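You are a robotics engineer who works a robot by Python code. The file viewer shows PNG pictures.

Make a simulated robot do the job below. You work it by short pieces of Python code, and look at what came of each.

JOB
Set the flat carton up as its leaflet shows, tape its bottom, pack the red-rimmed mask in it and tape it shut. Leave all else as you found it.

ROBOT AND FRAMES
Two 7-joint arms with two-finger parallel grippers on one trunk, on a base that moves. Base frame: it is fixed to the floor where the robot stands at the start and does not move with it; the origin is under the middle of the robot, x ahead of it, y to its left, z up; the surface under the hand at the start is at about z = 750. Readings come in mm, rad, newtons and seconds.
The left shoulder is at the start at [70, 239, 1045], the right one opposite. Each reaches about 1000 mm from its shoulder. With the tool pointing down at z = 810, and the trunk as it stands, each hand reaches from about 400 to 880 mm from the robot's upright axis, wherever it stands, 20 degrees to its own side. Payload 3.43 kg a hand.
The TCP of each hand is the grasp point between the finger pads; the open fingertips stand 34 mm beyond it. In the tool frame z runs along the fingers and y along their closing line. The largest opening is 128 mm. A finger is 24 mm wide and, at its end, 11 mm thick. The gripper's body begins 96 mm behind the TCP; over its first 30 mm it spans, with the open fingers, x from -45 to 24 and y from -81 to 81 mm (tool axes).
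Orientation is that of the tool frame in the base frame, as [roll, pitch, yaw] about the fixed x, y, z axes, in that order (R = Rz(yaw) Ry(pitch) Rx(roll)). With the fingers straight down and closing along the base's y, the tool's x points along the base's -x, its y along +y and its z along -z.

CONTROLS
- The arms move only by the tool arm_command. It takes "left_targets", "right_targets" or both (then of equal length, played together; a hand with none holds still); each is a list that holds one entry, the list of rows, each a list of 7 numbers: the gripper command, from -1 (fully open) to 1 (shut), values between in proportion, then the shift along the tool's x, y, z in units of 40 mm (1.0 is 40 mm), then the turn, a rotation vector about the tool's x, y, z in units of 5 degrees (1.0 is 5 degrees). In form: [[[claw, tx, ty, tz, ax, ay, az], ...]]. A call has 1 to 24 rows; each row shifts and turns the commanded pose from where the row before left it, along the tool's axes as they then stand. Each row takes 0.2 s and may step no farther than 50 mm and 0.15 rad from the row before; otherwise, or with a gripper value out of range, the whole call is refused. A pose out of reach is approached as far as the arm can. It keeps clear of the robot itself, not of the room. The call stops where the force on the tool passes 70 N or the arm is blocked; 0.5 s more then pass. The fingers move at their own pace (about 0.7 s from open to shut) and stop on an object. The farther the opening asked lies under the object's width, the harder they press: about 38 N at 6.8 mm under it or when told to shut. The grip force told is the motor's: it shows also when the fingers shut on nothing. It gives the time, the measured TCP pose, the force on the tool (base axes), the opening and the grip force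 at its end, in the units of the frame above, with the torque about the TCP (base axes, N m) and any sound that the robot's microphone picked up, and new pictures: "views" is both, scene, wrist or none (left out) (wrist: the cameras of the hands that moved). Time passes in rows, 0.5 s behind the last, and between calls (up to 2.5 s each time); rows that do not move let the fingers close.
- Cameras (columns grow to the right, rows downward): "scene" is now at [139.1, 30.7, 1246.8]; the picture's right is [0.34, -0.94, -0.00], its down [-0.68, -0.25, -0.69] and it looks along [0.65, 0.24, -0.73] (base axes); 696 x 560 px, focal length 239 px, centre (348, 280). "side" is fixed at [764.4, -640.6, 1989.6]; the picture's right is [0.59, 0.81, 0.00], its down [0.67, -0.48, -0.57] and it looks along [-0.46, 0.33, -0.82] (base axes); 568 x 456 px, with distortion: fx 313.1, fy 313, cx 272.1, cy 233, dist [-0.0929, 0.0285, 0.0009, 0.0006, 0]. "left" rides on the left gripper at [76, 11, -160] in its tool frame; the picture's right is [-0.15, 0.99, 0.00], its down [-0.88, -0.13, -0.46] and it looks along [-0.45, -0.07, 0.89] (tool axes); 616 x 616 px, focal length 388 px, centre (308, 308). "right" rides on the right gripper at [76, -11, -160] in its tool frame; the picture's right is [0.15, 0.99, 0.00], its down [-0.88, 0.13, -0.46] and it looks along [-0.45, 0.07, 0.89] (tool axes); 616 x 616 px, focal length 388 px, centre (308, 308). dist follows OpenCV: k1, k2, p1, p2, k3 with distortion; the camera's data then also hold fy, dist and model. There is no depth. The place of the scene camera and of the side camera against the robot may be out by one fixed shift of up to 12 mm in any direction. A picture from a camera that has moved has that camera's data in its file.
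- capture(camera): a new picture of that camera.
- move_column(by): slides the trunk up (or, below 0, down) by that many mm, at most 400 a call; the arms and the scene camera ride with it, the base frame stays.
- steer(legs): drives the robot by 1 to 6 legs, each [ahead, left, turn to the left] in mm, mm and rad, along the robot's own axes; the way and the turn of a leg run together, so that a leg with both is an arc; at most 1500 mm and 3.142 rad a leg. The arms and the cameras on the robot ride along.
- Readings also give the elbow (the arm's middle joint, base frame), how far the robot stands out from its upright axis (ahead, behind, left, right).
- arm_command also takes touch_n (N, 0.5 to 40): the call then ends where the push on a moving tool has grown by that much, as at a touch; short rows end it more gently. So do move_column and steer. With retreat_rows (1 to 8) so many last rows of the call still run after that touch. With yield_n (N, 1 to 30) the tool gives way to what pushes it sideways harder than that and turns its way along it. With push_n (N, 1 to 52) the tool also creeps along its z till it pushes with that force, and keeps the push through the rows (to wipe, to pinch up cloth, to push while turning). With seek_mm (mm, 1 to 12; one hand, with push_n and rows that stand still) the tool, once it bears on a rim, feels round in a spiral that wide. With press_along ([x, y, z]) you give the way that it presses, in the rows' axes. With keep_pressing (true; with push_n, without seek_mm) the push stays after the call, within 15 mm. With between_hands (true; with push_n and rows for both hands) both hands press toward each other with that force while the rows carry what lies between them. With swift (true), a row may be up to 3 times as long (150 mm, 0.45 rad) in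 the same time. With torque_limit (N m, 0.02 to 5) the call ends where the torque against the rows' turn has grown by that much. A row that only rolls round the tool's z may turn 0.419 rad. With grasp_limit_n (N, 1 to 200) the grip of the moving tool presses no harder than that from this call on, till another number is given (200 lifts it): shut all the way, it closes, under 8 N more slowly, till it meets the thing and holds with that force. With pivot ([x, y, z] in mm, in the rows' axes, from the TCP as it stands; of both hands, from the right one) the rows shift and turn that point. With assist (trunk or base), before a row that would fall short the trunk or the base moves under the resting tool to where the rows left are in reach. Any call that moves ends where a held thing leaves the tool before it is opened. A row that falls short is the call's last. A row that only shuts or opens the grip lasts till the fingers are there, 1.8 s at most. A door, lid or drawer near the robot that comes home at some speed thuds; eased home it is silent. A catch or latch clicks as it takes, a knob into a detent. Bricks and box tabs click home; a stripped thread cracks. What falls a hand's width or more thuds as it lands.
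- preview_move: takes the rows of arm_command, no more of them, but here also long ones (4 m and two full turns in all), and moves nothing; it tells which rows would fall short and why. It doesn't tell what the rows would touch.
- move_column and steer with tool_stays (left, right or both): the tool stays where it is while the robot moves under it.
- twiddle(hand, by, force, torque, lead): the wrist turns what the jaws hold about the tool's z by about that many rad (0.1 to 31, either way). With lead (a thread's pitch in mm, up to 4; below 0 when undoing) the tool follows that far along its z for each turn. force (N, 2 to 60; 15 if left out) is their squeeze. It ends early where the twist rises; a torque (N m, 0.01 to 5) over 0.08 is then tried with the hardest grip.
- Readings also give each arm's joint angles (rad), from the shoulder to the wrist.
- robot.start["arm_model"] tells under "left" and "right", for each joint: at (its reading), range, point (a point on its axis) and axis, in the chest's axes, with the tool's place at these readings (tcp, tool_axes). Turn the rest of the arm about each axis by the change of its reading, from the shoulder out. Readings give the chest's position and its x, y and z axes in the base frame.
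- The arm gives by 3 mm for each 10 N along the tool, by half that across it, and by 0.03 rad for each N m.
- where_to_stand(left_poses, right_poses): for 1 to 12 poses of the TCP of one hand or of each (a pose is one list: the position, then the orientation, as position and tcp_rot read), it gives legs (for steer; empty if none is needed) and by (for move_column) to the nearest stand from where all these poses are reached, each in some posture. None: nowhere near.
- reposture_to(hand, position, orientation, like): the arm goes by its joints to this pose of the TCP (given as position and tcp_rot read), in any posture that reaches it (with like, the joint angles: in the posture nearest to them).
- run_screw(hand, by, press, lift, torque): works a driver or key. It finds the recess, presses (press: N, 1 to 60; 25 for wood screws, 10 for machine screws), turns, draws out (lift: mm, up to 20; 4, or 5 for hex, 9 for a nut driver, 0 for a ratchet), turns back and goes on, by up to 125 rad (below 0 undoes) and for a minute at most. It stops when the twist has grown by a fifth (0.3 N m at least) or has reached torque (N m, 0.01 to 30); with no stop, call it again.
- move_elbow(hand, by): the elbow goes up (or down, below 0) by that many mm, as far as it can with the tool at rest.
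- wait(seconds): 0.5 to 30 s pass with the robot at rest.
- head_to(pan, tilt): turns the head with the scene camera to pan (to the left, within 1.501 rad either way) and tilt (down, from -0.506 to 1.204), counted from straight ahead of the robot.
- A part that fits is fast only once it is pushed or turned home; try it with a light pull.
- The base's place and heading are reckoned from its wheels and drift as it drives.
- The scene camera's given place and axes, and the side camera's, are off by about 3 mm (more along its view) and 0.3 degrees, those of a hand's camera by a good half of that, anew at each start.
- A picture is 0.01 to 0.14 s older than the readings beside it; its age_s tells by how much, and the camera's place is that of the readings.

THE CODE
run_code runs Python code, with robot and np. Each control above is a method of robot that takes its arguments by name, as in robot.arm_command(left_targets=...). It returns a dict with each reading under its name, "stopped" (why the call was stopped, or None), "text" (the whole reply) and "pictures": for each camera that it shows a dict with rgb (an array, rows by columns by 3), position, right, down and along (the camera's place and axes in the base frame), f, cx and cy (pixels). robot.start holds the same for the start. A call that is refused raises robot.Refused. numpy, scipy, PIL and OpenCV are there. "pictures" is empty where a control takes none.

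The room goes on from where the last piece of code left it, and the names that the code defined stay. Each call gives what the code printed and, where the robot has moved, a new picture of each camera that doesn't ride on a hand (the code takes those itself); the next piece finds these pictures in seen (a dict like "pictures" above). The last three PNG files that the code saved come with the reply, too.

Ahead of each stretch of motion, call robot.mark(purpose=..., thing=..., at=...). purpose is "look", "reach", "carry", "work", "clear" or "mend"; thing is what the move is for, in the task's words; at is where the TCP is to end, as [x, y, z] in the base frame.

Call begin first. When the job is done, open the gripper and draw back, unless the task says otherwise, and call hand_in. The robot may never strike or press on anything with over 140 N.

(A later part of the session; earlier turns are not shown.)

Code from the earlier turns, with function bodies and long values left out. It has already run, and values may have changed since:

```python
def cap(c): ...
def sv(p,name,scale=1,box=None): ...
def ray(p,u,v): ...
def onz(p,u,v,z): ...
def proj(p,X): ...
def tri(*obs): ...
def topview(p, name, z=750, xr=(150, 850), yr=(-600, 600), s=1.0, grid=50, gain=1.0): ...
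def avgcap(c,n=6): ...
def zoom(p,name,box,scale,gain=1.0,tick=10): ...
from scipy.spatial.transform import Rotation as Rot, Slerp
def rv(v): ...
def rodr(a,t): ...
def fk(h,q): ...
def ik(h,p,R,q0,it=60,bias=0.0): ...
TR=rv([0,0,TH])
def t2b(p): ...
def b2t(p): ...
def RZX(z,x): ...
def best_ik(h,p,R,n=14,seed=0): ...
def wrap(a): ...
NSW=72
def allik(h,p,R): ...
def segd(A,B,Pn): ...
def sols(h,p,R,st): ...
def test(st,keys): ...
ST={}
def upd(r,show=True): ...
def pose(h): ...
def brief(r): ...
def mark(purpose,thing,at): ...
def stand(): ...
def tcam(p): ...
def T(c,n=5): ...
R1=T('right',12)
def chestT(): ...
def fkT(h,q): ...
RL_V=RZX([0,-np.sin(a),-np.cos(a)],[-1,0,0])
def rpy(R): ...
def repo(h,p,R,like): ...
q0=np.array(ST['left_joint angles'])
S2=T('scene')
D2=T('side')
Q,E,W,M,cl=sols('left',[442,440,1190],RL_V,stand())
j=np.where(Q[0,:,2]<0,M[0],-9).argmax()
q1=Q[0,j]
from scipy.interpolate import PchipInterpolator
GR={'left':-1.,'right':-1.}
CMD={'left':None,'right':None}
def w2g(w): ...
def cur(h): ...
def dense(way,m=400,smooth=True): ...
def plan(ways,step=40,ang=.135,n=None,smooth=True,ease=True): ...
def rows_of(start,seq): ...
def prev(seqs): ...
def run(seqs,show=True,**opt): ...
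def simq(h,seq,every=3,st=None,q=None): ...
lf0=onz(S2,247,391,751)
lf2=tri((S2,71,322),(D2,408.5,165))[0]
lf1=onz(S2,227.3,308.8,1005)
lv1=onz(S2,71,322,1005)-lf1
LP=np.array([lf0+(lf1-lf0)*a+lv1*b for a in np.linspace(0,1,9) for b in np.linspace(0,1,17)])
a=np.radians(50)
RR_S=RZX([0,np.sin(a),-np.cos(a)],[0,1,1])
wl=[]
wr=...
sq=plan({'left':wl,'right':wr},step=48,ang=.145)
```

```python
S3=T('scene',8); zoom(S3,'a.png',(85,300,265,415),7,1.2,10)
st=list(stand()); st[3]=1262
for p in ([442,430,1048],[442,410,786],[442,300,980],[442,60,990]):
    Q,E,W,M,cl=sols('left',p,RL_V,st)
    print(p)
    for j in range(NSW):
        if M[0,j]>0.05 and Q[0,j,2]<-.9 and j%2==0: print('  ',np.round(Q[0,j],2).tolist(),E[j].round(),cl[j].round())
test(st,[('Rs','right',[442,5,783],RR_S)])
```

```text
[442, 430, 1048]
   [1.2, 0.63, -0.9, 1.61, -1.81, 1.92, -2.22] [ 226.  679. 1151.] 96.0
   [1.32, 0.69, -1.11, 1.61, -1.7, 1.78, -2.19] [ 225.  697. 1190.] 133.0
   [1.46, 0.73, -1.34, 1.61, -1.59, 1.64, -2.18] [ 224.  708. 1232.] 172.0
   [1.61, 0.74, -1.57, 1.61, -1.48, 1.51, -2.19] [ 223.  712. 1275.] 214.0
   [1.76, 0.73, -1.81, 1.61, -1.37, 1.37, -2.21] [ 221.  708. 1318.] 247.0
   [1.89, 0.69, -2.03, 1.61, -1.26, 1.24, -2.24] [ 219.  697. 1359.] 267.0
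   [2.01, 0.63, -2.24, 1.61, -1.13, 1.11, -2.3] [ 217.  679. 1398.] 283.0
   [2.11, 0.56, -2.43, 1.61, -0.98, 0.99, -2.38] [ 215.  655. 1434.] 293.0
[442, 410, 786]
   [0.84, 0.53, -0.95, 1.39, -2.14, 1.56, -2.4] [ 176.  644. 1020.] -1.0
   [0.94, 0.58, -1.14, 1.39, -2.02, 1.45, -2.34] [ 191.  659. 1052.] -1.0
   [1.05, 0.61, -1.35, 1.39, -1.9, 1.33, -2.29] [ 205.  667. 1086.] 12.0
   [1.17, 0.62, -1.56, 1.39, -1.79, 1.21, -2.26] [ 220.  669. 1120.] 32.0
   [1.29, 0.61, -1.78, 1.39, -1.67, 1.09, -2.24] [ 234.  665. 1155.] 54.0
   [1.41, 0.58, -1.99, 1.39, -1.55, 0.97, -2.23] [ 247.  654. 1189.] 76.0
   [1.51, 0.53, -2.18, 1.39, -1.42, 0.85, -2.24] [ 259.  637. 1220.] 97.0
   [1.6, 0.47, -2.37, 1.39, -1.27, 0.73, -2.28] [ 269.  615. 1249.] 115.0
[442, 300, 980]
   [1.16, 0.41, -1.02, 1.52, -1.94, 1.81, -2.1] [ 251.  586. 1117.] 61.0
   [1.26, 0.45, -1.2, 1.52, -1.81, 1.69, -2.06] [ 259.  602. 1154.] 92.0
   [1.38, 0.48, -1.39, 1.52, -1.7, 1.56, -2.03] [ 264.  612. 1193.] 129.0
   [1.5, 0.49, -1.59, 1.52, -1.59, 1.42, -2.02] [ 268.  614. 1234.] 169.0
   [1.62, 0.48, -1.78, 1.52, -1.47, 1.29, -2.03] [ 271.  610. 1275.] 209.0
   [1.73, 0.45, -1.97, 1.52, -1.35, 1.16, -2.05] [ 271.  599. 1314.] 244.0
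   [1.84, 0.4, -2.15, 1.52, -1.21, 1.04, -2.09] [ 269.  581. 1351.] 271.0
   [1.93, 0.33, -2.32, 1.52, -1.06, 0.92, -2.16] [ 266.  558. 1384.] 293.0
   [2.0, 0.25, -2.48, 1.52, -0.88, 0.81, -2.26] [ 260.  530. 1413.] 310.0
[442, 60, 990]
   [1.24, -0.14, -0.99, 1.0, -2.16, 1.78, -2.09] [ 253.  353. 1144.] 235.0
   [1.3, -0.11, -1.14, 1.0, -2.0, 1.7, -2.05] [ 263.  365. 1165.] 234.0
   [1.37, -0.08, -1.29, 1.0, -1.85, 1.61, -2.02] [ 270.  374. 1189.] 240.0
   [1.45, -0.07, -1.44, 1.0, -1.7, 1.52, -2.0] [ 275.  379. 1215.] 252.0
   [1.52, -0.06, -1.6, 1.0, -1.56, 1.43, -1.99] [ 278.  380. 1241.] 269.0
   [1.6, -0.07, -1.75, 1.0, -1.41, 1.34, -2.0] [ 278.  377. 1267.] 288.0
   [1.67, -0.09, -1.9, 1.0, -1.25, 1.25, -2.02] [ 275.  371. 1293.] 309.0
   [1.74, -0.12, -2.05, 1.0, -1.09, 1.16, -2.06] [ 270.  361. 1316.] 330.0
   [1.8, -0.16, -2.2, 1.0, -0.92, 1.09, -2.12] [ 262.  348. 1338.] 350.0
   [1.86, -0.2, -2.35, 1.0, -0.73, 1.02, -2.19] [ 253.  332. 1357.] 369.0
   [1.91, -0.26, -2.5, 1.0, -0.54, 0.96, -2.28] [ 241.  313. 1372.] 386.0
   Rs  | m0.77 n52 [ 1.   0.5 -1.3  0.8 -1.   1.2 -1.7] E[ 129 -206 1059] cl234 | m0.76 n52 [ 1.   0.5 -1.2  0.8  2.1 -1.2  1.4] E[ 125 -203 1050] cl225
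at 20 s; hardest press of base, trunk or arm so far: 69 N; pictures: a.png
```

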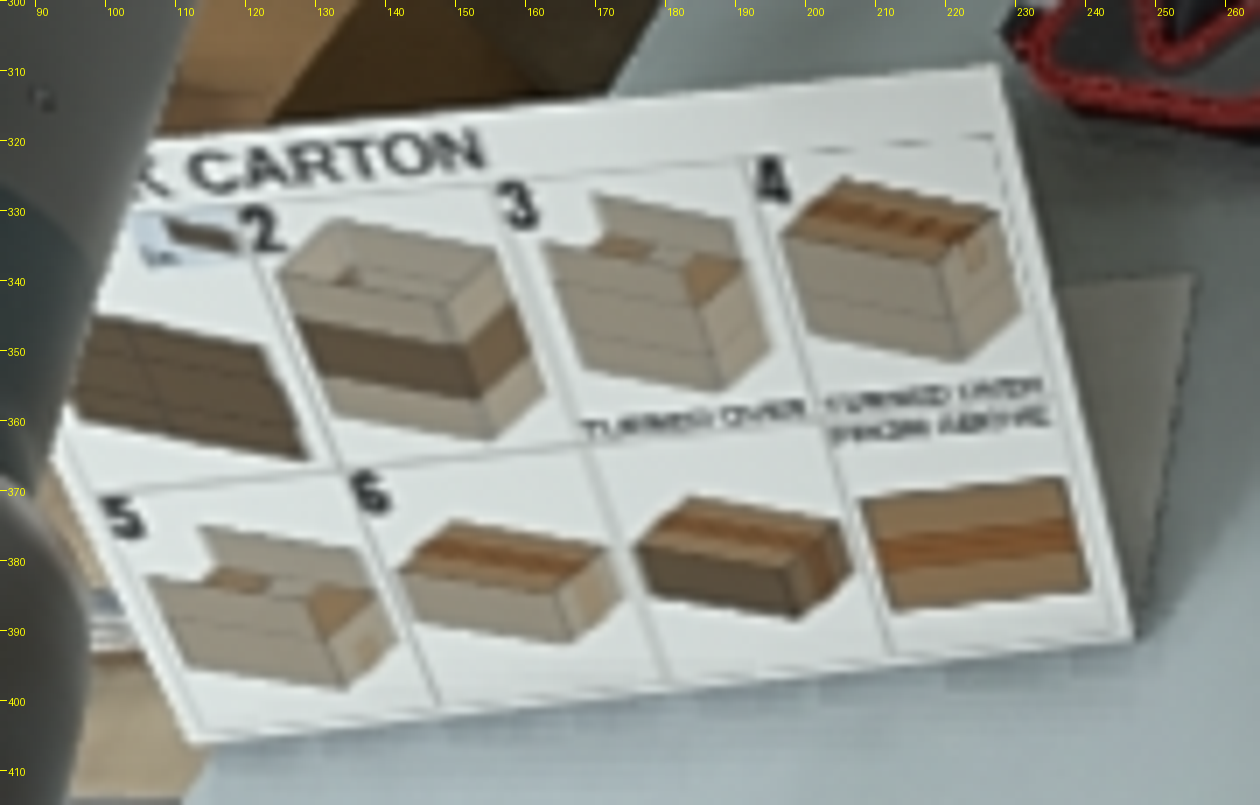

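```python
mark('reach','flat carton',[442,415,880])
r=upd(robot.move_elbow(hand='left',by=180))
r=upd(robot.move_column(by=-126)); CMD={'left':None,'right':None}
sq=plan({'left':[([442,418,900],RL_V,w2g(90))],'right':[([442,-5,850],RR_S,w2g(50))]},step=40); prev(sq)
r=run(sq)
def clear_now():
    for h in ('left',):
        t,R,pts=fkT(h,ST[h+'_joint angles']); print('leaflet clearance',h,(segd(pts[1],pts[3],LP)[0]-62).round(),(segd(pts[3],pts[5],LP)[0]-52).round())
clear_now()
L=T('left');Rr=T('right')
zoom(L,'a.png',(0,0,616,460),1.8,1.3,20);zoom(Rr,'b.png',(0,0,616,460),1.8,1.3,20)
```

```text
t 22.7 stopped: None
  left [ 440.4  430.5 1173.8] z [0.0, -0.11, -0.99] x [-1.0, -0.0, -0.0] F [-1.6 -0.3  0.1] T [-0.01, 0.0, 0.01] w 89.8 g 0.1 
     q [1.93, 0.68, -2.08, 1.63, -1.23, 1.2, -2.22] E [ 216.  699. 1498.]
  right [ 430.9  -11.4 1059.9] z [-0.01, 0.77, -0.64] x [0.0, 0.64, 0.77] F [-0.6 -0.1 -0.1] T [-0.01, -0.01, 0.01] w 50.0 g 0.1 
     q [1.13, 0.72, -1.23, 1.22, -1.03, 1.25, -1.39] E [ 104. -278. 1253.]
   hardest press of base, trunk or arm so far: 69 N | stops so far: 1
t 24.8 stopped: None
  left [ 440.7  430.4 1048.7] z [0.0, -0.11, -0.99] x [-1.0, -0.0, -0.0] F [-0.4 -0.6  0.1] T [-0.02, -0.01, 0.03] w 89.8 g 0.0 
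     q [1.94, 0.68, -2.09, 1.63, -1.23, 1.19, -2.22] E [ 215.  698. 1372.]
  right [432.   -9.4 937.1] z [-0.01, 0.77, -0.64] x [0.0, 0.64, 0.77] F [ 0.5 -0.7 -0.5] T [-0.04, 0.02, 0.01] w 50.0 g 0.1 
     q [1.14, 0.72, -1.25, 1.21, -1.02, 1.24, -1.4] E [ 103. -277. 1128.]
   hardest press of base, trunk or arm so far: 69 N | stops so far: 1
rows 5 | every row is in reach
t 26.2 stopped: None
  left [444.4 418.  900.9] z [0.0, -0.1, -0.99] x [-1.0, -0.0, 0.0] F [-0.5  0.2 -0.2] T [-0.01, -0.01, 0.0] w 89.8 g 0.1 
     q [1.71, 0.62, -2.15, 1.57, -1.38, 0.99, -2.19] E [ 243.  674. 1294.]
  right [442.8  -6.  847.9] z [0.0, 0.76, -0.65] x [-0.0, 0.65, 0.76] F [-0.3  0.6 -0.2] T [0.0, 0.01, -0.02] w 50.0 g 0.2 
     q [1.04, 0.62, -1.24, 1.02, -1.04, 1.22, -1.56] E [ 116. -246. 1086.]
   left joints allow a turn about the tool's z of: [0.698, -5.236] | right joints allow a turn about the tool's z of: [5.061, -1.396] | hardest press of base, trunk or arm so far: 69 N | stops so far: 1
   err left [2.4 0.  0.9] [0.002, 0.0, 0.002]
   err right [ 0.8 -1.  -2.1] [-0.005, -0.004, -0.001]
leaflet clearance left 231.0 169.0
at 26 s; hardest press of base, trunk or arm so far: 69 N; pictures: scene, side, a.png, b.png
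```

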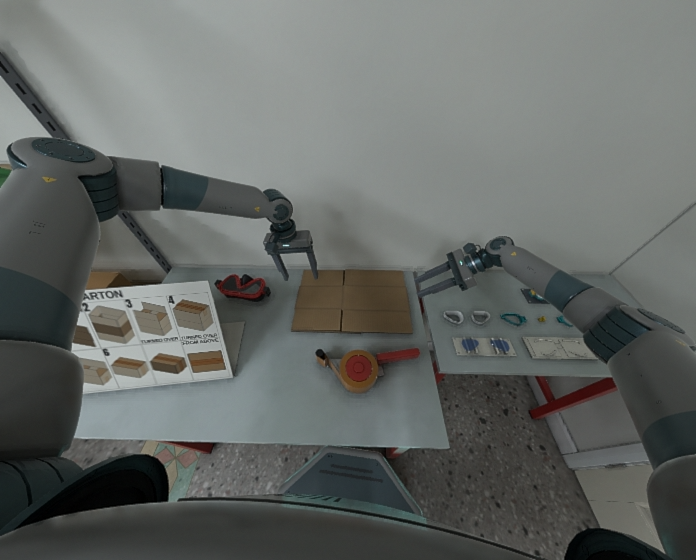

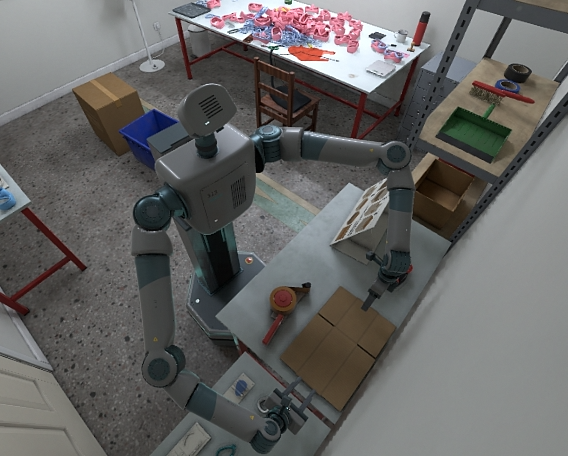

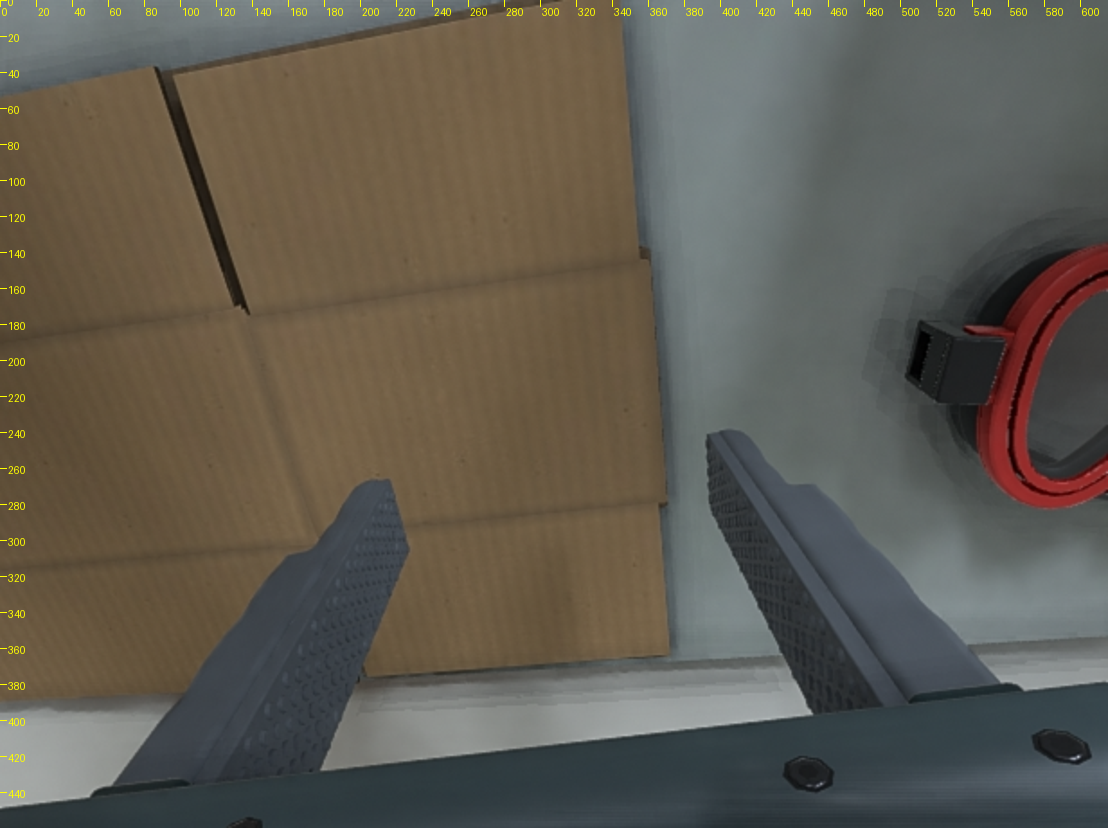

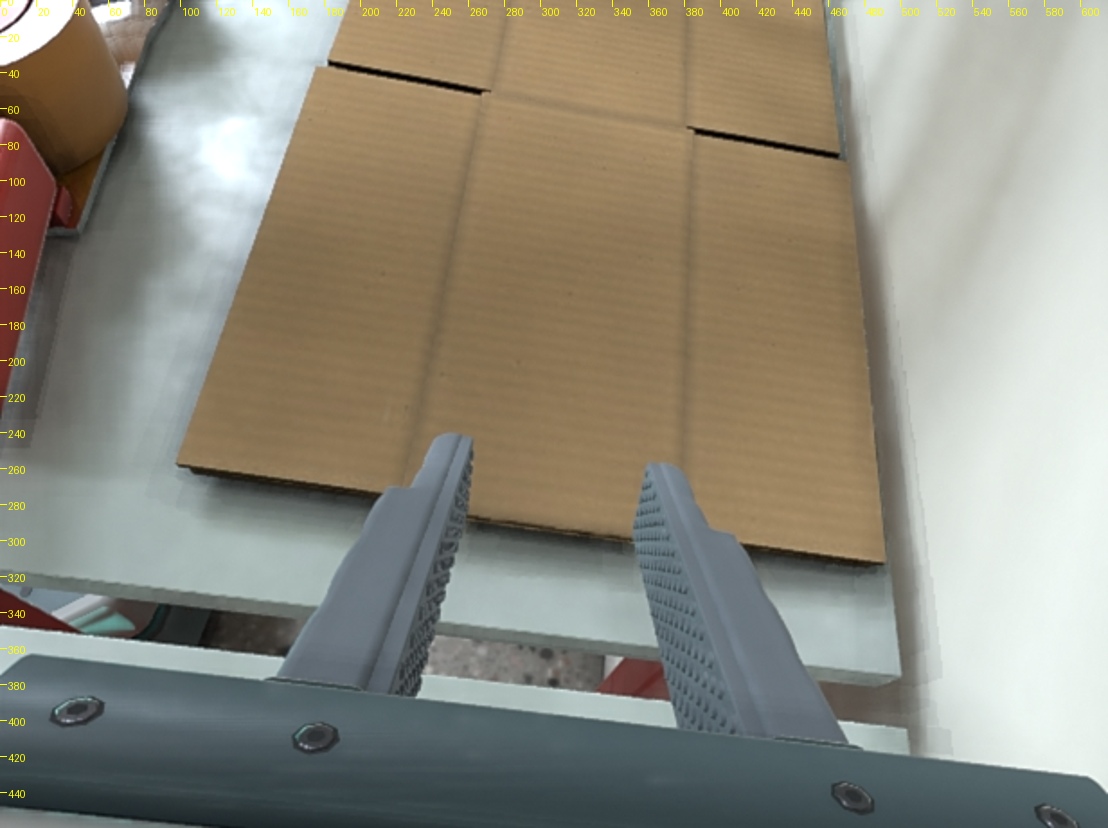

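```python
print('B near',tri((L,138,174.5),(Rr,272,50.5),(R1,389,217.5)))
print('B near flap',tri((L,87,37),(Rr,175,37),(R1,394.5,150)))
print('C near corner',tri((Rr,98,257),(R1,214.5,138.5)),onz(Rr,98,257,758))
print('C far corner',tri((Rr,490.5,311.5),(R1,222.5,330)),onz(Rr,490.5,311.5,758))
print('A near',tri((L,361,144),(R1,505,223.5)),onz(L,361,144,756))
print('A far',onz(L,370.5,279,756))
print('table edge',onz(Rr,498,375,750),onz(Rr,20,319,750), tri((Rr,498,375),(R1,198,330)))
```

```text
B near (array([391.1, 280. , 763.8]), [2.4914276492881937, 1.5075874045449333, 3.7580666242374026])
B near flap (array([303. , 275.1, 763.4]), [1.3067408991455913, 1.33810155699338, 2.3333609023341206])
C near corner (array([300.4,  45.1, 758.4]), [1.3889135433550592, 1.3889135433550766]) [301.3  46.1 758. ]
C far corner (array([581.5,  41.7, 763.6]), [1.2002083125497869, 1.200208312549942]) [586.4  44.6 758. ]
A near (array([393. , 449.9, 751.4]), [2.686634342147211, 2.686634342147235]) [395.2 449.1 756. ]
A far [501.5 448.5 756. ]
table edge [592.2  -1.  750. ] [262.7  -2.5 750. ] (array([590.9,  -1.3, 750.6]), [0.848199277942408, 0.8481992779423888])
at 26 s; hardest press of base, trunk or arm so far: 69 N; pictures: none, as the robot has not moved
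```

```python
OFF={'left':np.zeros(3),'right':np.zeros(3)}
def resync(h): 
    CMD[h]=pose(h)
def tipL(p=None,R=None):
    if p is None: p,R=pose('left')
    return p+R@np.array([0,45,34.])
cL=np.array([0,45,34.]); cR=np.array([-12,0,34.])
def at(pt,R,c): return np.array(pt,float)-R@c
resync('left');resync('right')
pL=at([445,455,760],RL_V,cL); pR=at([444,29,756],RR_S,cR)
mark('reach','flat carton',pL)
r=run(plan({'left':[(pL,RL_V,w2g(90))],'right':[(pR,RR_S,w2g(50))]},step=32))
print(tipL(),pose('right')[0]+pose('right')[1]@cR); clear_now()
r=run(plan({'left':[(pL-[0,0,14],RL_V,w2g(90))]},n=7,ease=False),touch_n=3)
print(tipL())
L=T('left');Rr=T('right')
zoom(L,'a.png',(150,120,500,400),3,1.5,20);zoom(Rr,'b.png',(120,120,500,400),3,1.3,20)
```

```text
t 27.6 stopped: None
  left [443.  411.9 796.9] z [-0.0, -0.1, -0.99] x [-1.0, 0.01, 0.0] F [ 0.5 -0.8  0.6] T [-0.01, -0.03, 0.02] w 89.8 g 0.0 
     q [1.53, 0.55, -2.17, 1.43, -1.43, 0.87, -2.22] E [ 257.  646. 1226.]
  right [444.2  11.3 789.1] z [0.0, 0.77, -0.64] x [-0.0, 0.64, 0.77] F [-1.4 -1.4 -0.1] T [0.03, -0.01, -0.02] w 50.0 g 0.1 
     q [0.98, 0.52, -1.24, 0.86, -1.04, 1.2, -1.68] E [ 126. -212. 1056.]
   left joints allow a turn about the tool's z of: [0.698, -5.236] | right joints allow a turn about the tool's z of: [5.236, -1.222] | hardest press of base, trunk or arm so far: 69 N | stops so far: 1
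   err left [-2.  -1.9 -1.6] [0.0, 0.004, -0.005]
   err right [0.2 0.6 2.1] [0.005, -0.003, -0.003]
[443.1 453.1 758.4] [444.4  29.8 758.2]
leaflet clearance left 165.0 102.0
t 29.3 stopped: stopped in row 6 (left hand): the force on the tool changed by as much as was asked; the commanded pose now lies on the row's line, as far along as the tool got
  left [441.9 412.6 790.2] z [-0.0, -0.1, -0.99] x [-1.0, 0.01, 0.0] F [-0.2 -0.3 -0.7] T [0.01, -0.02, -0.01] w 89.8 g 0.1 
     q [1.52, 0.54, -2.17, 1.42, -1.44, 0.86, -2.22] E [ 255.  645. 1222.]
  right [443.7  10.4 788. ] z [0.0, 0.77, -0.64] x [-0.0, 0.64, 0.77] F [ 0.2 -0.6 -0.6] T [-0.01, 0.0, -0.01] w 50.0 g 0.1 
     q [0.98, 0.52, -1.24, 0.86, -1.04, 1.2, -1.68] E [ 121. -208. 1056.]
   left joints allow a turn about the tool's z of: [0.698, -5.411] | hardest press of base, trunk or arm so far: 69 N | stops so far: 1 | stopped in row 6 (left hand): the force on the tool changed by as much as was asked; the commanded pose now lies on the row's line, as far along as the tool got
[442.1 453.8 751.7]
at 29 s; hardest press of base, trunk or arm so far: 69 N; pictures: scene, side, a.png, b.png
```

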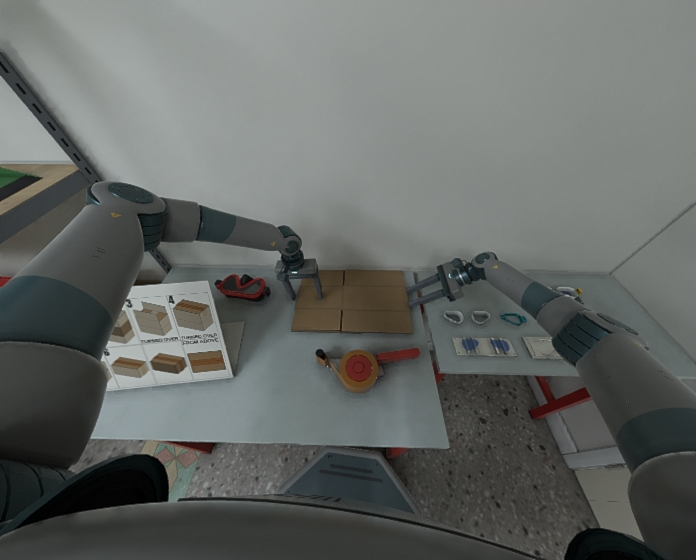

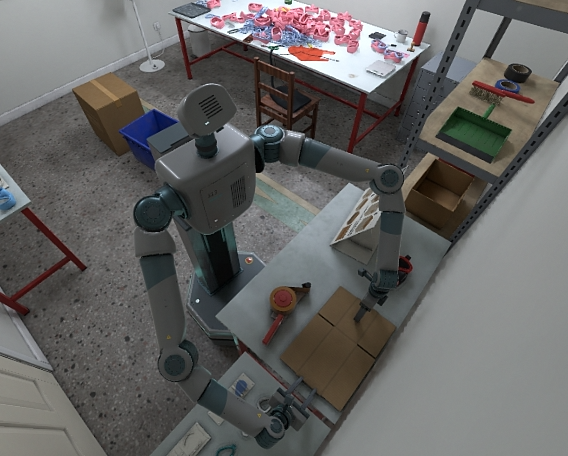

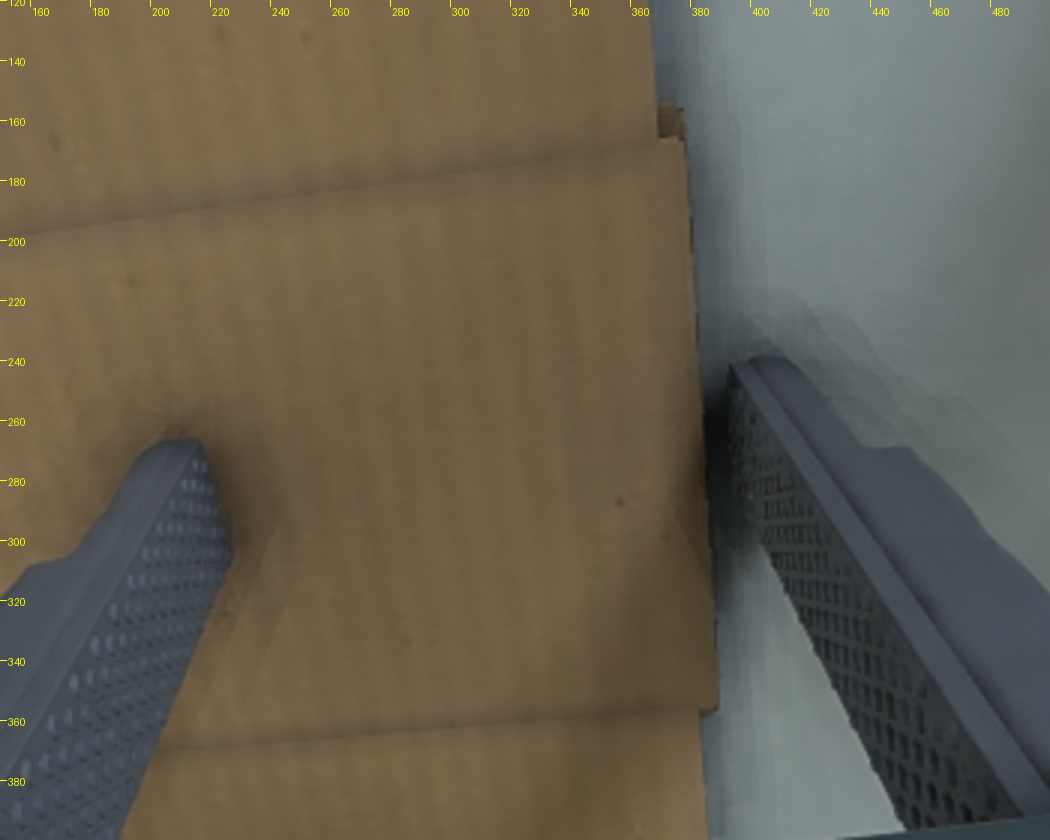

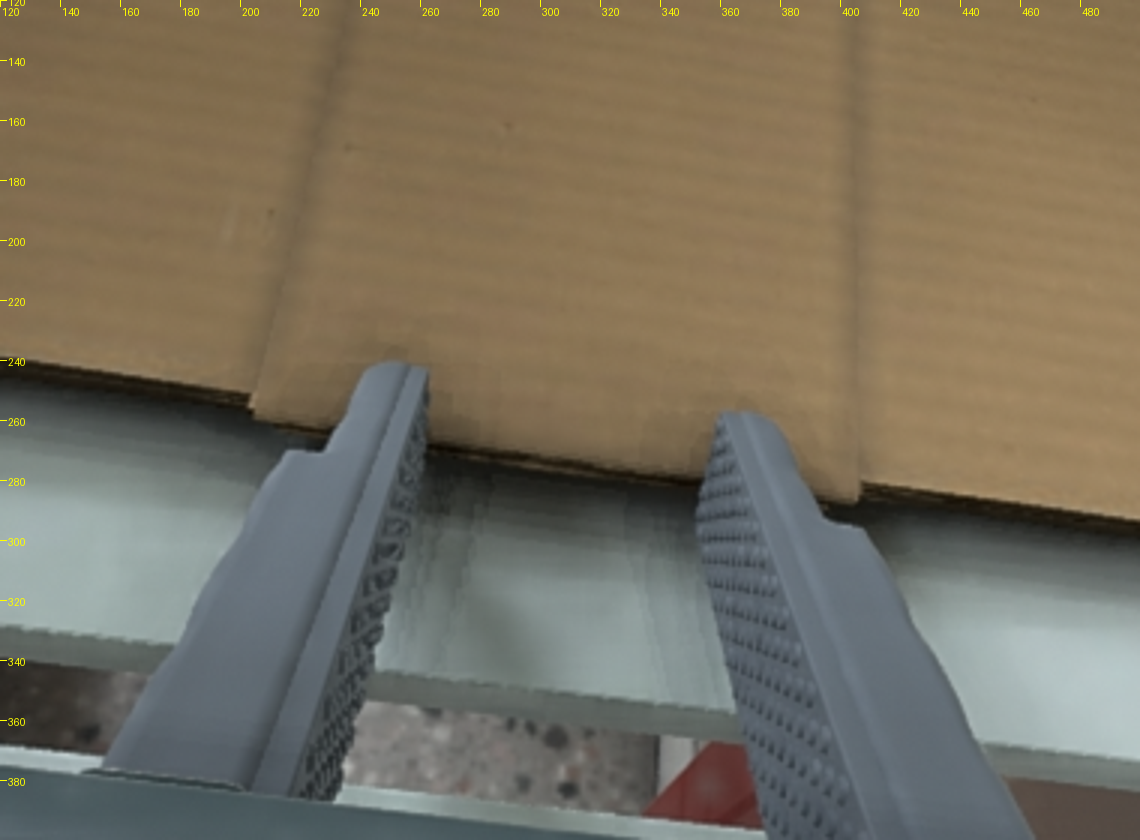

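```python
resync('left');resync('right')
pl,Rl=cur('left');pr,Rr_=cur('right')
mark('work','flat carton',pl+[0,-10,0])
r=run(plan({'left':[(pl+[1,-3,0.4],Rl,w2g(90)),(pl+[1,-14,0.4],Rl,w2g(90))],'right':[(pr+[0,0,-5.3],Rr_,w2g(50)),(pr+[0,5,-5.3],Rr_,w2g(50))]},n=8,ease=False,smooth=False),touch_n=8)
print(tipL(),pose('right')[0]+pose('right')[1]@cR)
L=T('left');Rr=T('right')
zoom(L,'a.png',(150,120,500,400),3,1.5,20);zoom(Rr,'b.png',(120,120,500,400),3,1.3,20)
```

```text
t 31.4 stopped: stopped in row 8 (left hand): the force on the tool changed by as much as was asked; the commanded pose now lies on the row's line, as far along as the tool got
  left [444.  405.4 790.3] z [-0.0, -0.1, -0.99] x [-1.0, 0.01, 0.0] F [0.7 2.1 1.4] T [0.03, -0.03, 0.03] w 90.2 g 0.3 
     q [1.52, 0.53, -2.17, 1.41, -1.44, 0.87, -2.22] E [ 258.  641. 1223.]
  right [445.1  10.2 783.4] z [0.0, 0.77, -0.64] x [-0.0, 0.64, 0.77] F [ 0.4 -1.2  0.6] T [-0.03, -0.01, -0.07] w 50.0 g 0.0 
     q [0.98, 0.51, -1.23, 0.84, -1.04, 1.21, -1.7] E [ 128. -205. 1055.]
   left joints allow a turn about the tool's z of: [0.698, -5.236] | right joints allow a turn about the tool's z of: [5.236, -1.222] | hardest press of base, trunk or arm so far: 69 N | stops so far: 1 | stopped in row 8 (left hand): the force on the tool changed by as much as was asked; the commanded pose now lies on the row's line, as far along as the tool got
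[444.1 446.7 751.8] [445.3  28.7 752.4]
at 31 s; hardest press of base, trunk or arm so far: 69 N; pictures: scene, side, a.png, b.png
```

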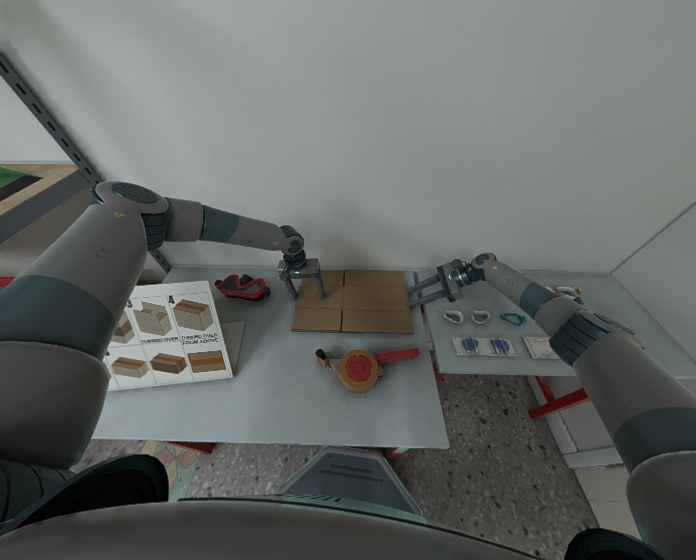

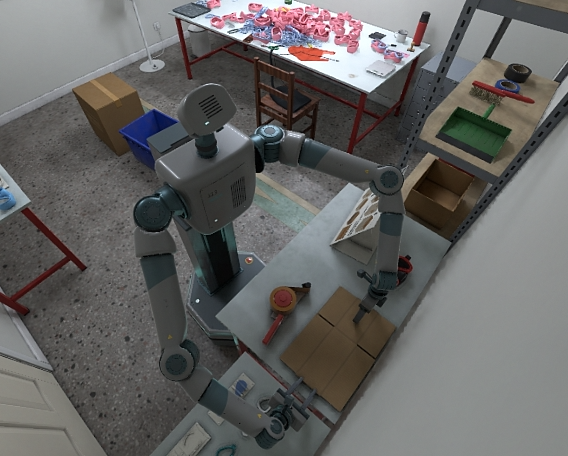

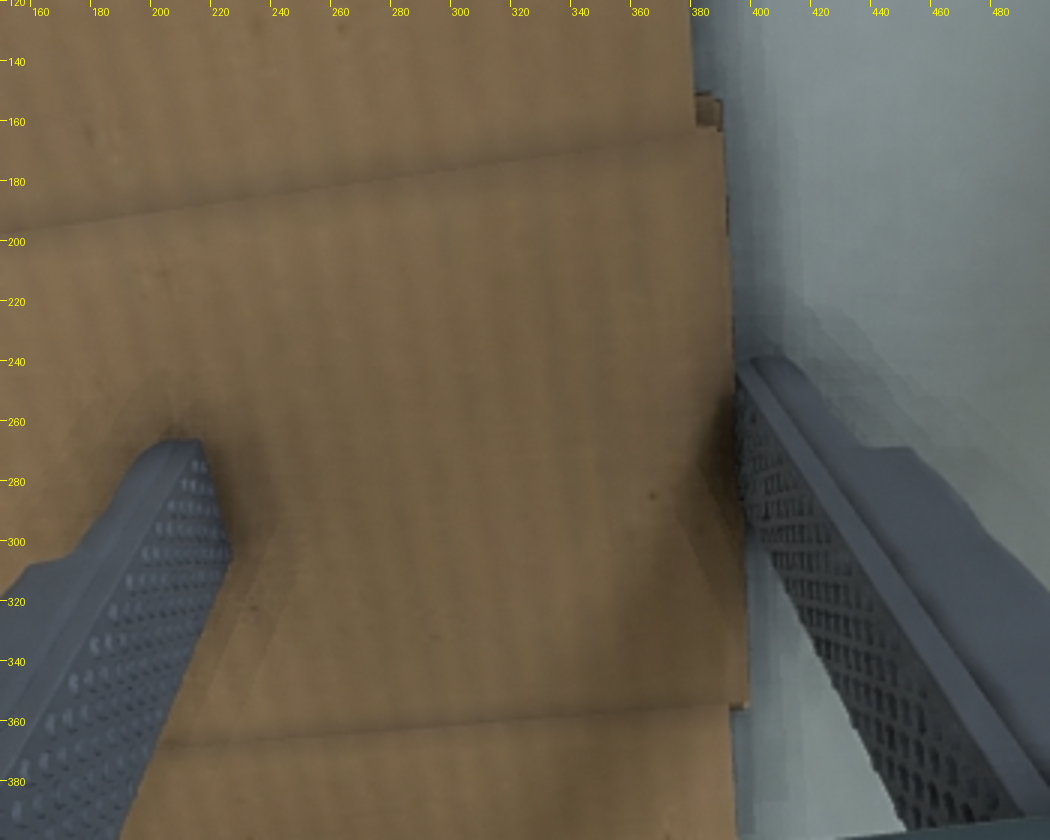

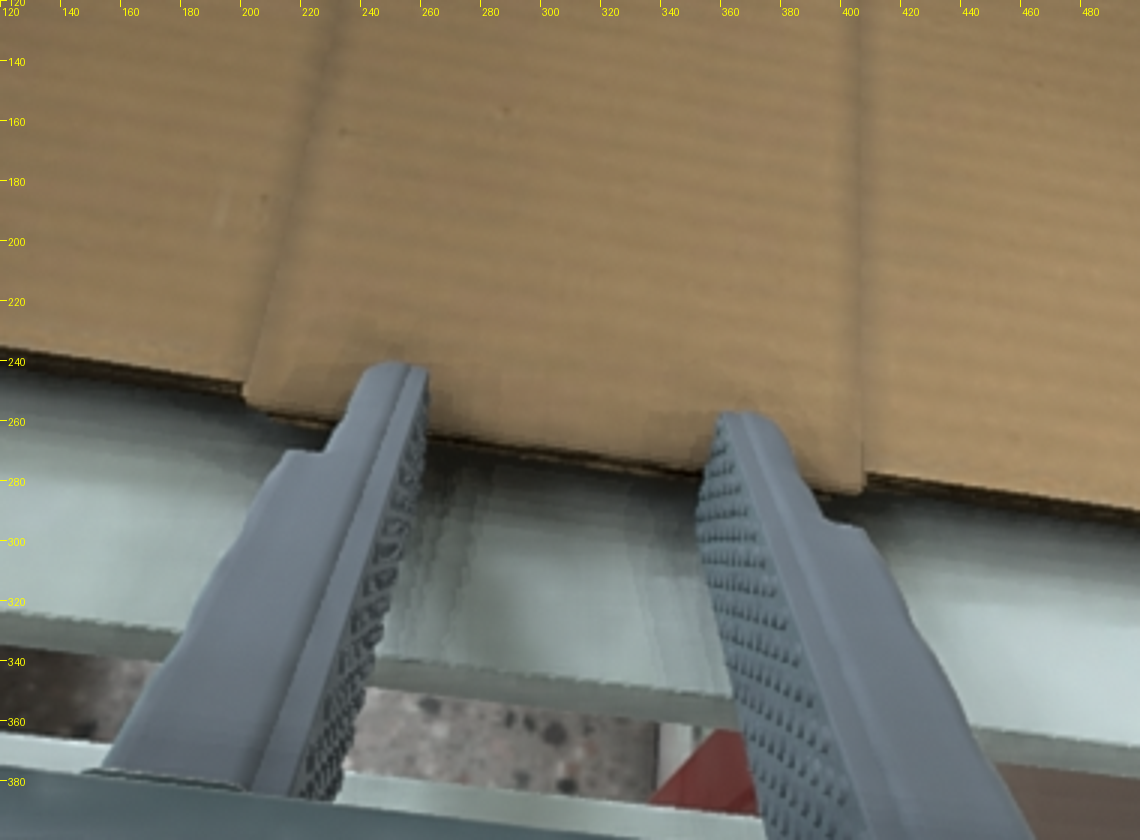

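```python
resync('left');resync('right')
PL0,Rl=cur('left');PR0,Rr_=cur('right')
def arcL(th,pre=3.0,dz=0): 
    t=np.radians(th); return PL0+np.array([0,-238*(1-np.cos(t))-pre,238*np.sin(t)+dz])
g=w2g(90)
seq=[(PL0+[0,-1.5,0],Rl,g),(PL0+[0,-3,0],Rl,g),(PL0+[0,-3.5,0],Rl,g)]+[(arcL(t,3.5),Rl,g) for t in (1,2.5,4,6,8,10,12,14,16,18)]
mark('work','flat carton',seq[-1][0])
r=run({'left':seq})
L=T('left');Rr=T('right')
zoom(L,'a.png',(0,0,616,460),1.8,1.5,20);zoom(Rr,'b.png',(0,0,616,460),1.8,1.3,20)
zoom(T('scene'),'c.png',(250,220,480,400),5,1.4,10)
```

```text
t 34.5 stopped: None
  left [444.7 390.7 862.9] z [-0.0, -0.1, -0.99] x [-1.0, 0.01, 0.0] F [ 0.7 -0.2  0.1] T [0.0, 0.01, 0.03] w 90.3 g 0.1 
     q [1.63, 0.55, -2.13, 1.51, -1.41, 0.96, -2.17] E [ 258.  649. 1266.]
  right [444.9  11.  783.1] z [0.0, 0.77, -0.64] x [-0.0, 0.64, 0.77] F [-0.3  0.2 -1. ] T [0.01, -0.01, 0.0] w 50.0 g 0.1 
     q [0.98, 0.51, -1.23, 0.84, -1.04, 1.21, -1.7] E [ 128. -205. 1055.]
   left joints allow a turn about the tool's z of: [0.698, -5.236] | hardest press of base, trunk or arm so far: 69 N | stops so far: 1
   err left [ 0.7  0.4 -0.9] [-0.001, 0.0, 0.0]
at 34 s; hardest press of base, trunk or arm so far: 69 N; pictures: scene, side, a.png, b.png, c.png
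```

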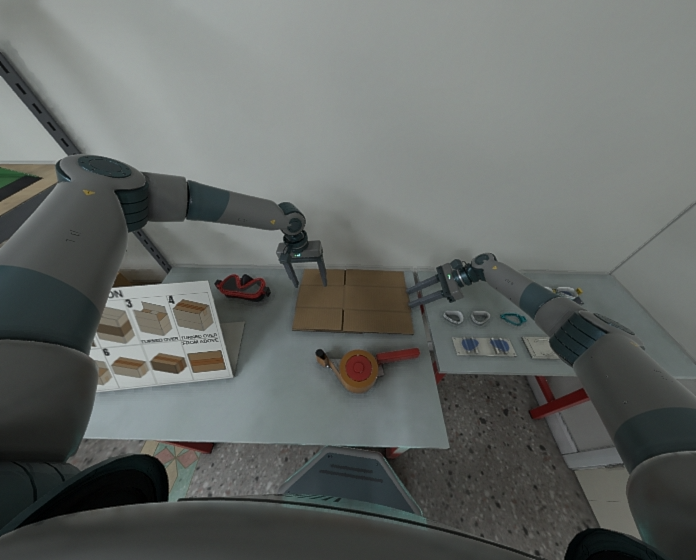

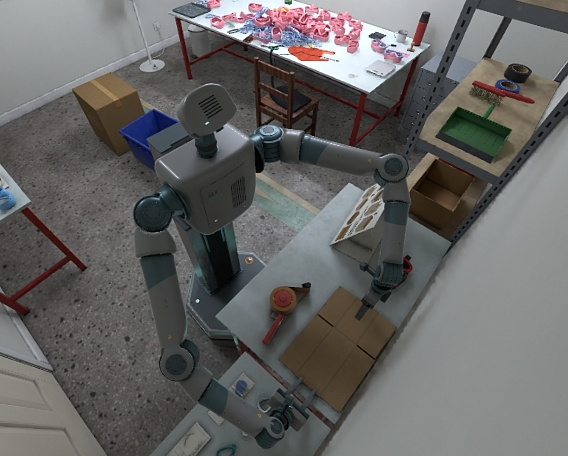

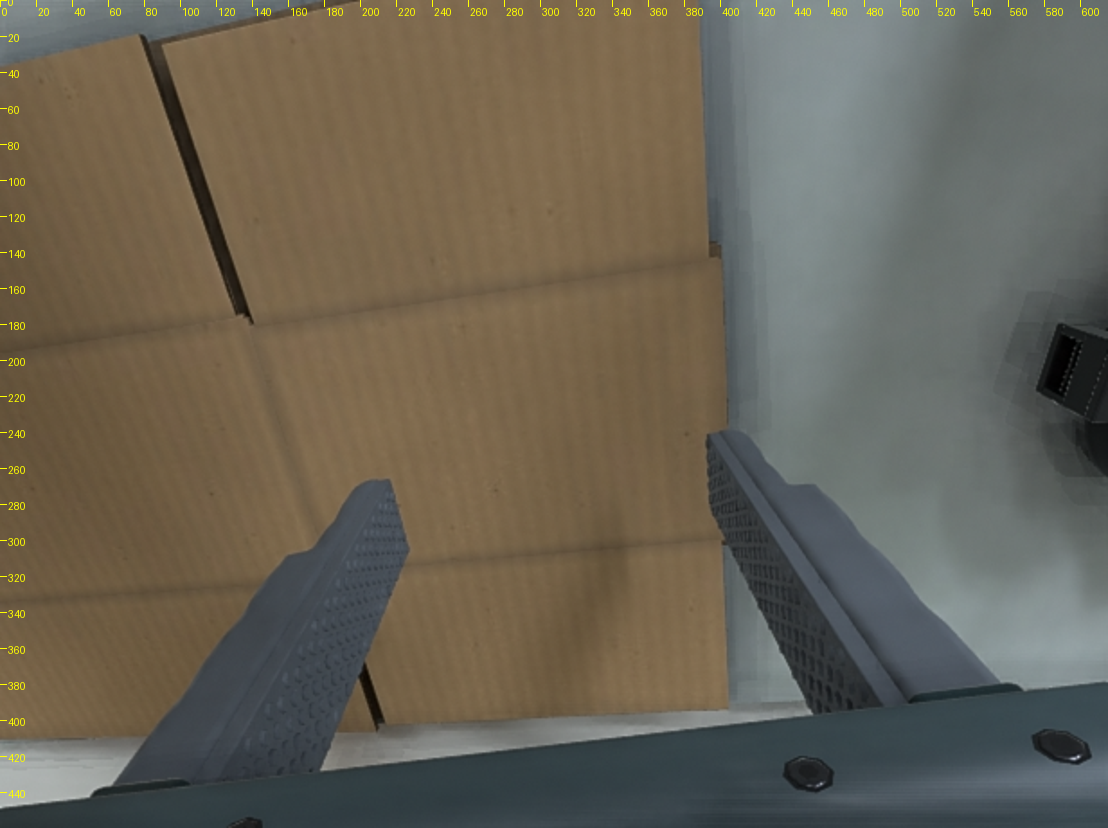

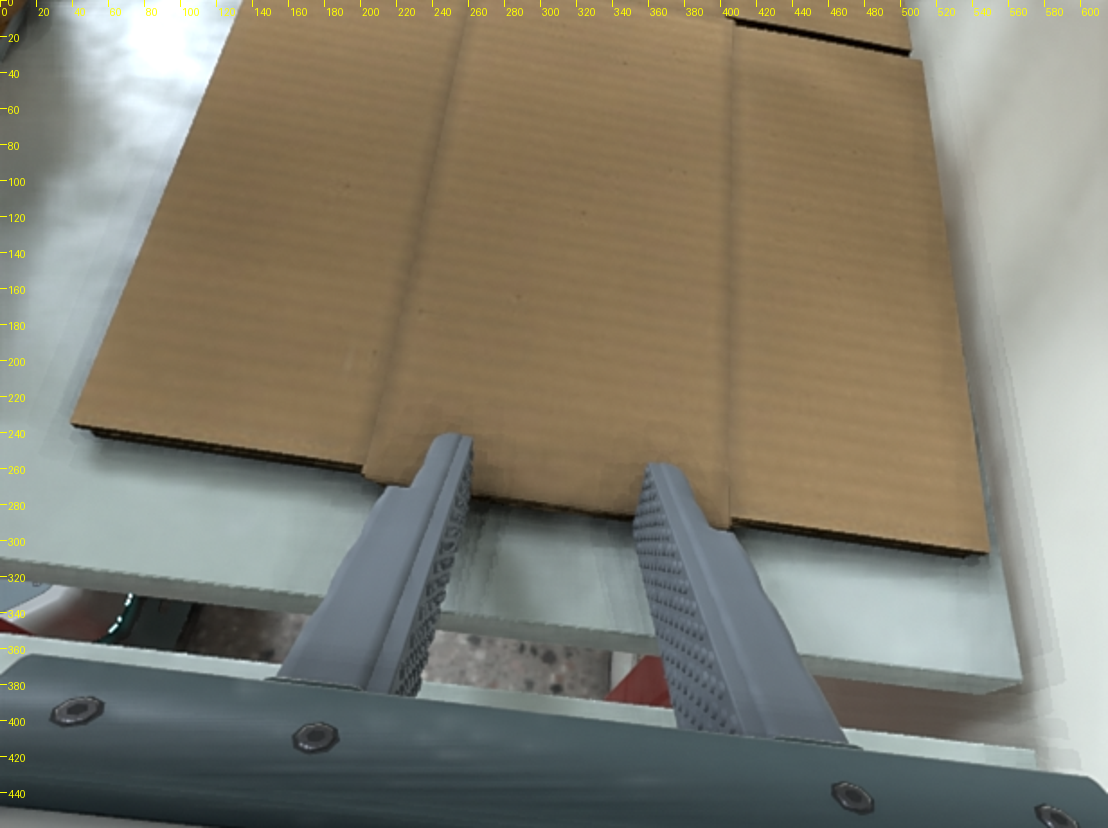

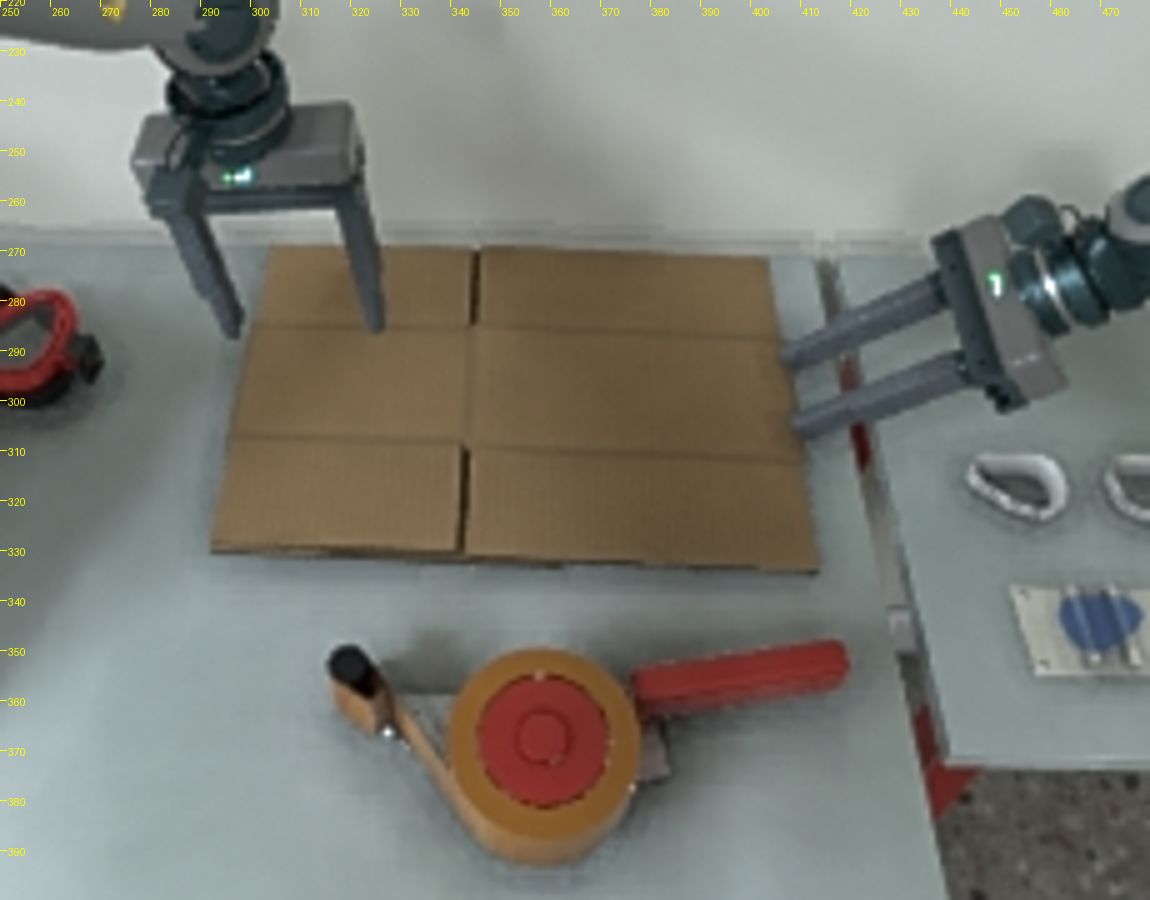

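```python
print('A',onz(L,400.5,143,756),onz(L,403.5,300,756))
g=w2g(90)
pa=PL0+[0,4,0.3]
mark('mend','flat carton',pa+[0,-9,0])
r=run(plan({'left':[(pa+[0,0,25],Rl,g),(pa,Rl,g)]},step=22),show=False)
print(tipL(),np.array(ST['left_contact_force'])@TR)
def FT(h): return np.array(ST[h+'_contact_force'])@TR
y=0
for d in (6,2.5,2,2,2,2):
    y+=d
    r=run({'left':[(pa+[0,-y,0],Rl,g)]},show=False)
    print(y,tipL(),FT('left'),FT('right'),pose('right')[0])
    if FT('right')[1]<-9 or FT('left')[1]>14: break
L=T('left');Rr=T('right')
zoom(L,'a.png',(150,120,500,400),3,1.5,20);zoom(Rr,'b.png',(120,120,500,400),3,1.3,20)
zoom(T('scene'),'c.png',(250,220,480,400),5,1.4,10)
```

```text
A [395.2 445.3 756. ] [504.5 442.8 756. ]
[444.6 449.9 754.2] [-1.6  1.   3.3]
6 [444.6 445.5 753.8] [0.4 2.3 3.6] [-0.1 -1.2  4.2] [444.3   9.8 783.1]
8.5 [444.4 444.7 753.6] [1.1 4.9 5.1] [-0.6 -2.4  3.4] [444.4   9.8 783.2]
10.5 [444.1 444.3 753.3] [0.2 5.1 3.8] [-0.6 -3.2  3.6] [444.6   9.6 783.4]
12.5 [443.9 442.2 753.3] [0.4 8.8 4.3] [ 0.3 -5.7  3.6] [444.4   8.1 784.9]
14.5 [445.1 440.3 754.9] [-0.1 10.9  5.4] [-0.  -6.7  5. ] [444.7   7.  783.9]
16.5 [444.5 440.7 753. ] [-0.5 13.   4.9] [ 0.4 -8.5  4.2] [443.6   7.5 783.1]
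at 39 s; hardest press of base, trunk or arm so far: 69 N; pictures: scene, side, a.png, b.png, c.png
```

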